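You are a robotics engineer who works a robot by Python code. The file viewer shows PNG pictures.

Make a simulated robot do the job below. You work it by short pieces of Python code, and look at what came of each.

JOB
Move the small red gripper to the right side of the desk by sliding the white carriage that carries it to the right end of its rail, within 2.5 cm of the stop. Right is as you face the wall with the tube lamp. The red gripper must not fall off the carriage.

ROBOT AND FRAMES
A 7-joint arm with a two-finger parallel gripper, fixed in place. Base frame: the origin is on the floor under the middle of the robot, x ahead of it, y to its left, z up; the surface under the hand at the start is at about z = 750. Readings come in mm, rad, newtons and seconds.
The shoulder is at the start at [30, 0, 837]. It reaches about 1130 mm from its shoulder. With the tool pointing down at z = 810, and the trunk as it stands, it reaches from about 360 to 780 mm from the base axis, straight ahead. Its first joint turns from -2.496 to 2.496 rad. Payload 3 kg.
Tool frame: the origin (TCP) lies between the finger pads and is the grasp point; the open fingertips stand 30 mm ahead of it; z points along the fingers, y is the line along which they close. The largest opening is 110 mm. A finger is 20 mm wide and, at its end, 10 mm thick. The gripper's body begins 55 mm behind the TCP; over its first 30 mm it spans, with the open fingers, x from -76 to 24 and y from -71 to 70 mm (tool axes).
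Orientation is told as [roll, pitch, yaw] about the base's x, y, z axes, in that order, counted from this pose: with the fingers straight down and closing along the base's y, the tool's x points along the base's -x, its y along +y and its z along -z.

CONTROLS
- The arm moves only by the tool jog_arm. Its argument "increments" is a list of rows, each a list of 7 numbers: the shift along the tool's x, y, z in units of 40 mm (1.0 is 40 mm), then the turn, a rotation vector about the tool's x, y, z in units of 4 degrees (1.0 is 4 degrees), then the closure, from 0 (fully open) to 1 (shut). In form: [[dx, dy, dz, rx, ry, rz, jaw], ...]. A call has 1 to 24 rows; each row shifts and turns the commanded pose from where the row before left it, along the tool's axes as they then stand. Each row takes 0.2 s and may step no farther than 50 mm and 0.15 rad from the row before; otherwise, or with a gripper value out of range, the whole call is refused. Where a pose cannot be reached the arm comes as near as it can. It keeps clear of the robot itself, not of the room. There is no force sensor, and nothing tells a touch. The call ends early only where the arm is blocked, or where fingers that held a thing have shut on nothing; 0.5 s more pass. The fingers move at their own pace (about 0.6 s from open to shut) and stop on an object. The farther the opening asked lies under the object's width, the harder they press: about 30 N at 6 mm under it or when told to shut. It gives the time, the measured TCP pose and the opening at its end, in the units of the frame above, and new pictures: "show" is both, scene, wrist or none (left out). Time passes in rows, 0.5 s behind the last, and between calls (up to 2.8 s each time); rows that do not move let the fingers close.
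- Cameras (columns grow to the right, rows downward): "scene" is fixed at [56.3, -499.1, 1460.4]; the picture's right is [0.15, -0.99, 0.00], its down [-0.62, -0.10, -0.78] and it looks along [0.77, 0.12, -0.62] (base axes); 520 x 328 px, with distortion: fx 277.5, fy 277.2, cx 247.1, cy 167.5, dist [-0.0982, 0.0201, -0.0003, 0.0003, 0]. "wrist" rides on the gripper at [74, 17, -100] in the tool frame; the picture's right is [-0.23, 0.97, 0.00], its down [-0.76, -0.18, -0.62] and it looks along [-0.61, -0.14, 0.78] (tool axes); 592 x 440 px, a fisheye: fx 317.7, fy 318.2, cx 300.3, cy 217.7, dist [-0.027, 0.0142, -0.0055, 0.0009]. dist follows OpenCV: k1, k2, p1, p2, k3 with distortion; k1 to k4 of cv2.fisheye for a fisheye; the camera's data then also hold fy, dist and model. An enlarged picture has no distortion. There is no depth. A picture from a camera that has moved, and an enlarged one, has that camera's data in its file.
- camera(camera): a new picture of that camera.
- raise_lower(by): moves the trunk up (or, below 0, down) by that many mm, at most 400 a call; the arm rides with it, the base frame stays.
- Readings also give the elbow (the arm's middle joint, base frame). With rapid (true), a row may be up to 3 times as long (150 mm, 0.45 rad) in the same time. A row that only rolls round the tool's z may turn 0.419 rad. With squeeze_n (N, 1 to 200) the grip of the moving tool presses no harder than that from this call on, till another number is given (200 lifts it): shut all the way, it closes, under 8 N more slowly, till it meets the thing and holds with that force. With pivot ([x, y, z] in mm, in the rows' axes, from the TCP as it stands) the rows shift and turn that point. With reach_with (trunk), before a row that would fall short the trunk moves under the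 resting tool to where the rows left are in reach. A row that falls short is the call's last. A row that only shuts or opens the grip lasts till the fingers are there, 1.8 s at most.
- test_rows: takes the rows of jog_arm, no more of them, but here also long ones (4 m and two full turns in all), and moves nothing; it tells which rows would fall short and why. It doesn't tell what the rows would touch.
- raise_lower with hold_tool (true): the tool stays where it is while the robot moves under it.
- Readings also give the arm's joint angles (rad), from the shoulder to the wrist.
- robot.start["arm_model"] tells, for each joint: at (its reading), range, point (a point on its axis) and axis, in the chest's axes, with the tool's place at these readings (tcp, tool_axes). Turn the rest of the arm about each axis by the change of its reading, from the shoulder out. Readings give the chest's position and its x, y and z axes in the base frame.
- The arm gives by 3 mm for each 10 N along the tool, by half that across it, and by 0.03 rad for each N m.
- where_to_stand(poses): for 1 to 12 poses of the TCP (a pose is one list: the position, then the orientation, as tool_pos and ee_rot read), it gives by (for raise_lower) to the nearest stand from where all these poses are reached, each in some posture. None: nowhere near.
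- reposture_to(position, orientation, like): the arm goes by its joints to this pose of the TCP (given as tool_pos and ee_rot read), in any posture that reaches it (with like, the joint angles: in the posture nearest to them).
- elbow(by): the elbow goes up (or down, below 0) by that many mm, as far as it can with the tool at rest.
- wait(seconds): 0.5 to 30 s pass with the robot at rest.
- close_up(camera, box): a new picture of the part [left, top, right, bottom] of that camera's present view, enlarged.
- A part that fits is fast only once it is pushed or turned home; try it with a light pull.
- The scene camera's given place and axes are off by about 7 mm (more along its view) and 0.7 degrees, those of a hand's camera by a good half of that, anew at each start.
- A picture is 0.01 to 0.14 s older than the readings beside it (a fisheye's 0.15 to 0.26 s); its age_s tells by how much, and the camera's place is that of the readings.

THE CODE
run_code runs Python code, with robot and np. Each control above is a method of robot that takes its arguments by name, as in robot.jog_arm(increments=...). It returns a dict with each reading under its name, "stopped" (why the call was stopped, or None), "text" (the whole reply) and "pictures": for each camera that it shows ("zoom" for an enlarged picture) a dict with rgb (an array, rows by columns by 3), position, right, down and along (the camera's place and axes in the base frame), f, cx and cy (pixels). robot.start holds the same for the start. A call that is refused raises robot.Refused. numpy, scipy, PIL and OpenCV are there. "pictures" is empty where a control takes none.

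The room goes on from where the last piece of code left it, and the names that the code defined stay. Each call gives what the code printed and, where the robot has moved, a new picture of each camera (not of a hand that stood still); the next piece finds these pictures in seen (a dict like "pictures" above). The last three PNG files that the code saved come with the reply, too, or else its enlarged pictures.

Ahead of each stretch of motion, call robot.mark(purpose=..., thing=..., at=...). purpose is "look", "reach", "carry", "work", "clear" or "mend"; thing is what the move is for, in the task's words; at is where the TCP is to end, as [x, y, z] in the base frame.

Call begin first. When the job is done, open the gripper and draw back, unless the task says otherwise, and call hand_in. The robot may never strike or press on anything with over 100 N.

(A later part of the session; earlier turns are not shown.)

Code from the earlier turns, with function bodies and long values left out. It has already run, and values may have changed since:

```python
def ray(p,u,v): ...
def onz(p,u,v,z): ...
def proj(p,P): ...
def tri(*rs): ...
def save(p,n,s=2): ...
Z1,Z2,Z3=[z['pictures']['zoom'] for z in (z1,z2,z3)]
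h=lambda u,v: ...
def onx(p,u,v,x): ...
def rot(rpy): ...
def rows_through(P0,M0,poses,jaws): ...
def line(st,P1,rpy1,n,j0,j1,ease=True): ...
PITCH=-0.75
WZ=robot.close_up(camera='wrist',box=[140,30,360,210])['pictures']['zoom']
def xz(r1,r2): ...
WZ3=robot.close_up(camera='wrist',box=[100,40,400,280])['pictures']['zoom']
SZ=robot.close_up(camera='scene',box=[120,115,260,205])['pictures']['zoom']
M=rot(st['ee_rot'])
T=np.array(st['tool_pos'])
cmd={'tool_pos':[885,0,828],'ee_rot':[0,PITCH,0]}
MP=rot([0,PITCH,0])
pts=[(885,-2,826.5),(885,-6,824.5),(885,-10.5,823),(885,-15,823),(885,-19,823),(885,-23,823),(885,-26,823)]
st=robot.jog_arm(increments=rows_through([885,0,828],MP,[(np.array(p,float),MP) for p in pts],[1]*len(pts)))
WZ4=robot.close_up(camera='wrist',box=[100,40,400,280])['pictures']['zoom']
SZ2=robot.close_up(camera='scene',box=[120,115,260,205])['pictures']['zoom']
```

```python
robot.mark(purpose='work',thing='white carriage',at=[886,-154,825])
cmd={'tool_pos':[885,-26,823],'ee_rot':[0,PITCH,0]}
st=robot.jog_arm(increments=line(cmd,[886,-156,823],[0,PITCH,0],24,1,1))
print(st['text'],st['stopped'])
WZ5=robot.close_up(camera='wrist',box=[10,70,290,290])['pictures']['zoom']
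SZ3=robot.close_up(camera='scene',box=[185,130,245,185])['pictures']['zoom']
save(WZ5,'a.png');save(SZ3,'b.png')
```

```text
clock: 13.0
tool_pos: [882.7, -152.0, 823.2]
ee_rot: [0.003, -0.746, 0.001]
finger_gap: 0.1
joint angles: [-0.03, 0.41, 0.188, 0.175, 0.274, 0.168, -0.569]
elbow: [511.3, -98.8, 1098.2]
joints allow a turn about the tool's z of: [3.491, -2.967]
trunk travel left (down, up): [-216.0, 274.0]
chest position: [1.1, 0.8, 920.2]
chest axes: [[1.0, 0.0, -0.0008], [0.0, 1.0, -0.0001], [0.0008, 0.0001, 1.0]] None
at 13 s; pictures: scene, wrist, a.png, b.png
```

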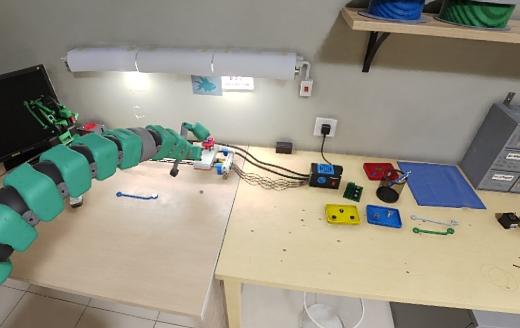

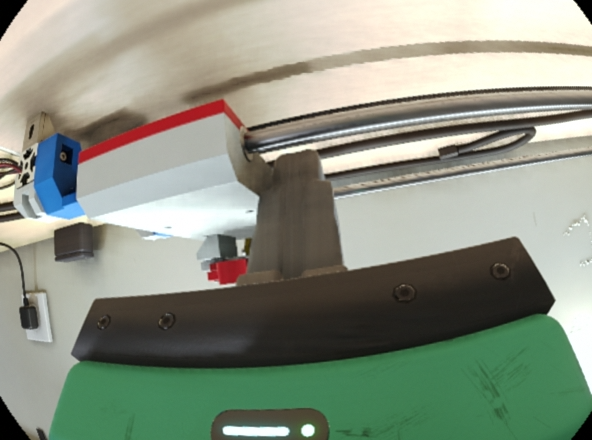

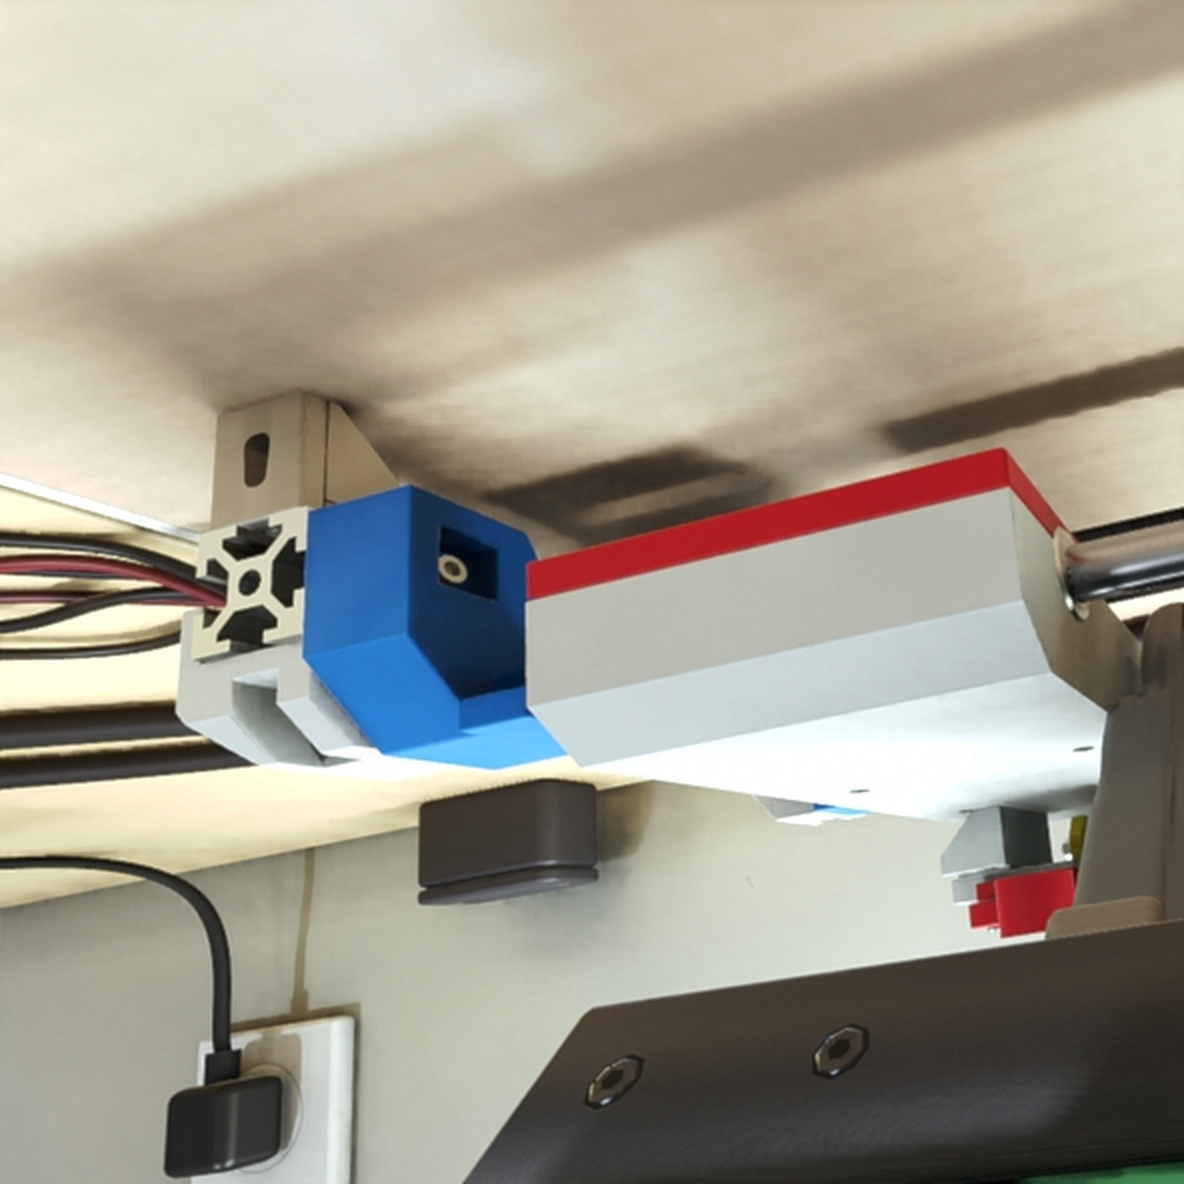

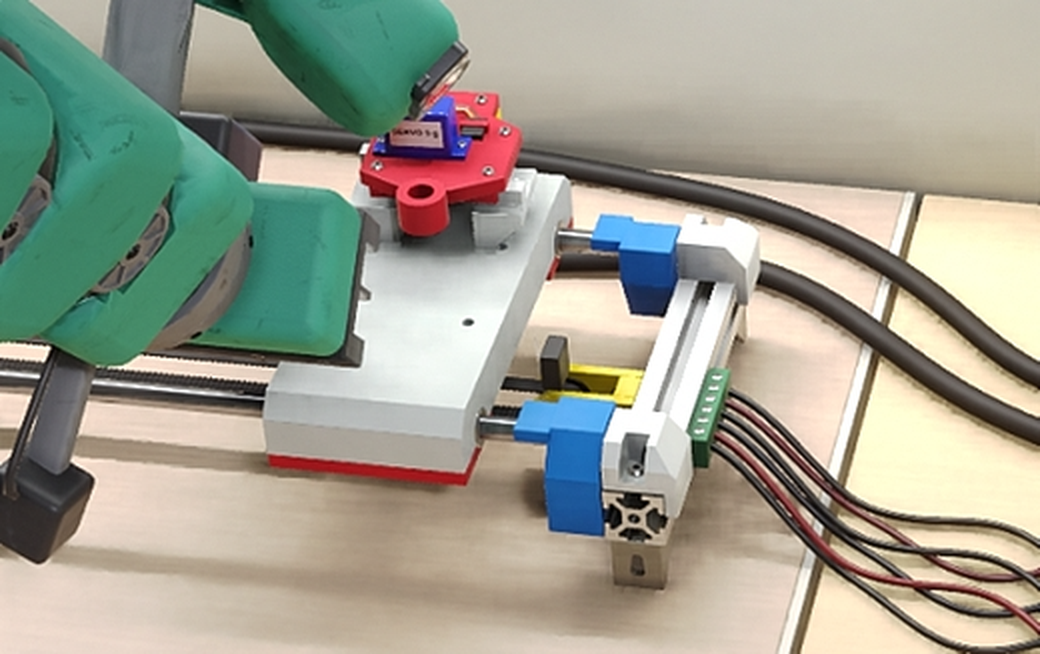

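```python
print('hole',onz(SZ3,*h(468,322),815.4))
print('carriage top right',onz(SZ3,*h(464,408),815.4))
print('blue tab',onz(SZ3,*h(515,425),808.5),'blue body',onz(SZ3,*h(549,428),808.5))
print('rod',onz(SZ3,*h(480,425),800),onz(SZ3,*h(519,429),800),onz(SZ3,*h(558,236),800),onz(SZ3,*h(594,239),800))
print('lever',onz(SZ3,*h(534,340),800.7))
print('ring',onz(SZ3,*h(421,190),847.1),'foot',onz(SZ3,*h(613,583),750))
```

```text
hole [ 898.  -223.6  815.4]
carriage top right [ 852.8 -234.2  815.4]
blue tab [ 855.2 -249.8  808.5] blue body [ 855.3 -260.9  808.5]
rod [ 863.8 -235.3  800. ] [ 863.7 -248.3  800. ] [ 972.3 -235.3  800. ] [ 972.5 -248.2  800. ]
lever [ 910.7 -241.9  800.7]
ring [ 926.  -202.9  847.1] foot [ 849.7 -279.9  750. ]
at 13 s; pictures: none, as the robot has not moved
```

```python
robot.mark(purpose='work',thing='white carriage',at=[883,-156,823])
cmd={'tool_pos':[886,-156,823],'ee_rot':[0,PITCH,0]}
st=robot.jog_arm(increments=line(cmd,[886,-159.7,823],[0,PITCH,0],3,1,1))
print(st['tool_pos'],st['stopped'])
robot.mark(purpose='clear',thing='white carriage',at=[777,-131,945])
pts=[(885,-157.5,824.5),(882,-153,830),(875,-149,840),(864,-146,854),(849,-143,871),(832,-140,890),(815,-138,908),(800,-136.5,924),(789,-135.5,936),(782,-135,943),(780,-135,945)]
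jaws=[1,1,1,1,1,1,.7,.4,.1,0,0]
st=robot.jog_arm(increments=rows_through([886,-159.7,823],MP,[(np.array(p,float),MP) for p in pts],jaws))
print(st['text'],st['stopped'])
SZ4=robot.close_up(camera='scene',box=[185,130,245,185])['pictures']['zoom']
WZ6=robot.close_up(camera='wrist',box=[100,20,340,200])['pictures']['zoom']
save(WZ6,'a.png');save(SZ4,'b.png')
```

```text
[883.0, -157.5, 822.0] None
clock: 16.6
tool_pos: [777.7, -133.4, 948.3]
ee_rot: [-0.003, -0.749, 0.003]
finger_gap: 110.0
joint angles: [0.094, 0.241, 0.127, 0.337, 0.105, 0.112, -0.422]
elbow: [414.4, -103.1, 1245.3]
joints allow a turn about the tool's z of: [3.84, -2.793]
trunk travel left (down, up): [-216.0, 274.0]
chest position: [0.9, 0.7, 920.2]
chest axes: [[1.0, 0.0001, -0.0006], [-0.0001, 1.0, 0.0], [0.0006, 0.0, 1.0]] None
at 17 s; pictures: scene, wrist, a.png, b.png
```

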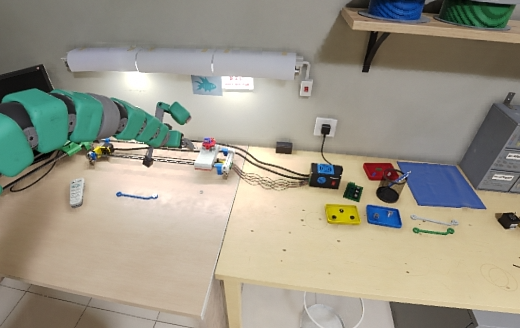

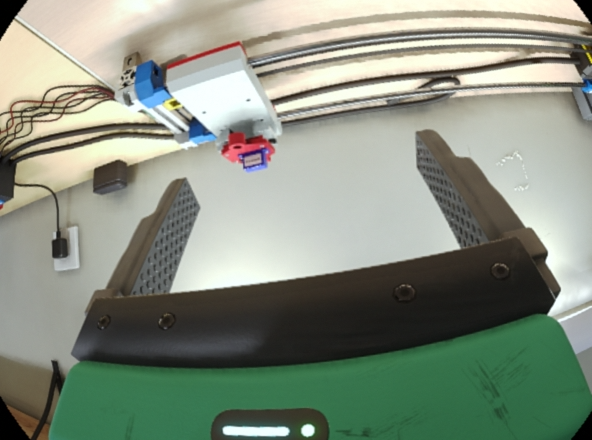

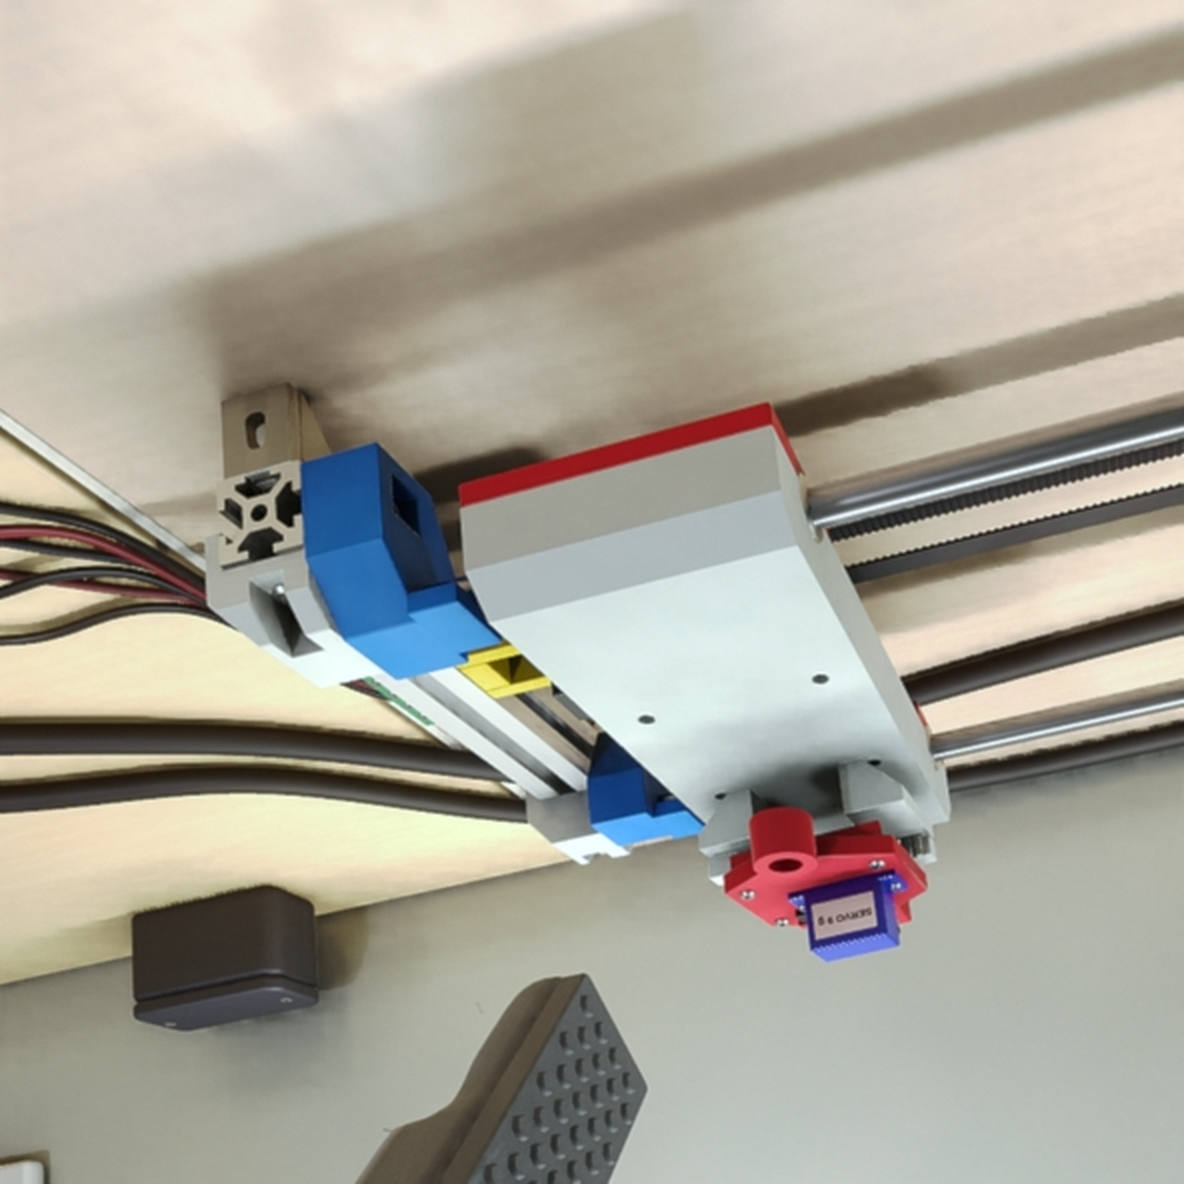

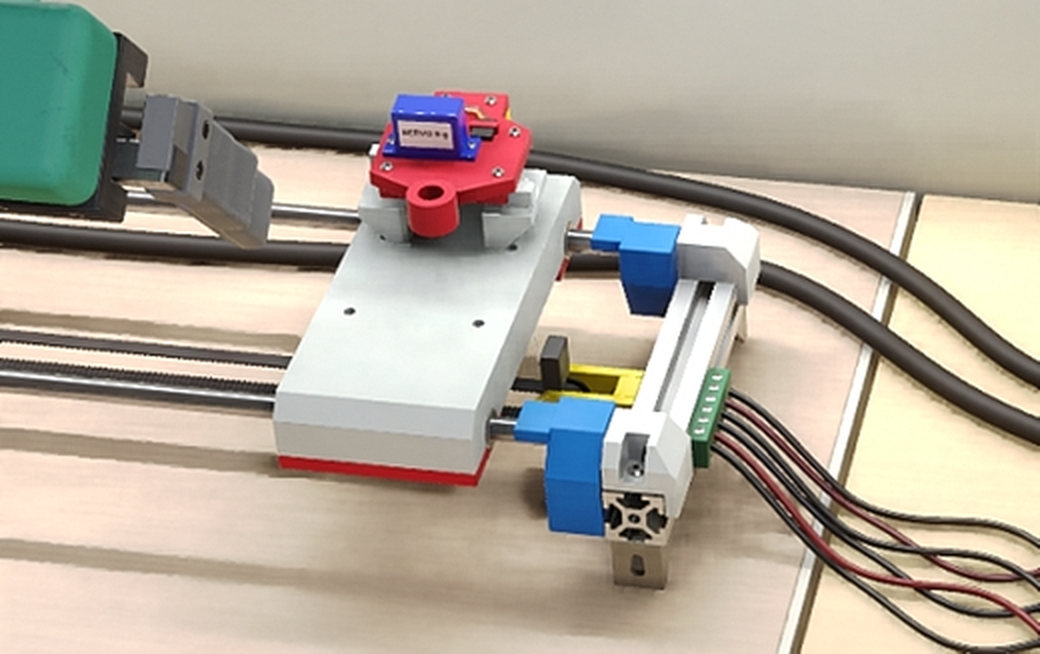

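```python
print('bare rod',onz(SZ4,*h(490,426),800)-onz(SZ4,*h(519,429),800))
print('face to tab',onz(SZ4,*h(475,409),815.4)-onz(SZ4,*h(515,425),808.5))
print('red gripper vs carriage: now',onz(SZ4,*h(431,191),847.1)-onz(SZ4,*h(478,323),815.4),'start',onz(Z2,*h(483,239),847.1)-onz(Z2,*h(531,379),815.4))
```

```text
bare rod [0.1 9.7 0. ]
face to tab [-2.4 12.   6.9]
red gripper vs carriage: now [28.  20.7 31.7] start [27.3 20.2 31.7]
at 17 s; pictures: none, as the robot has not moved
```

Request:
hand_in()

```text
Handed in.
```

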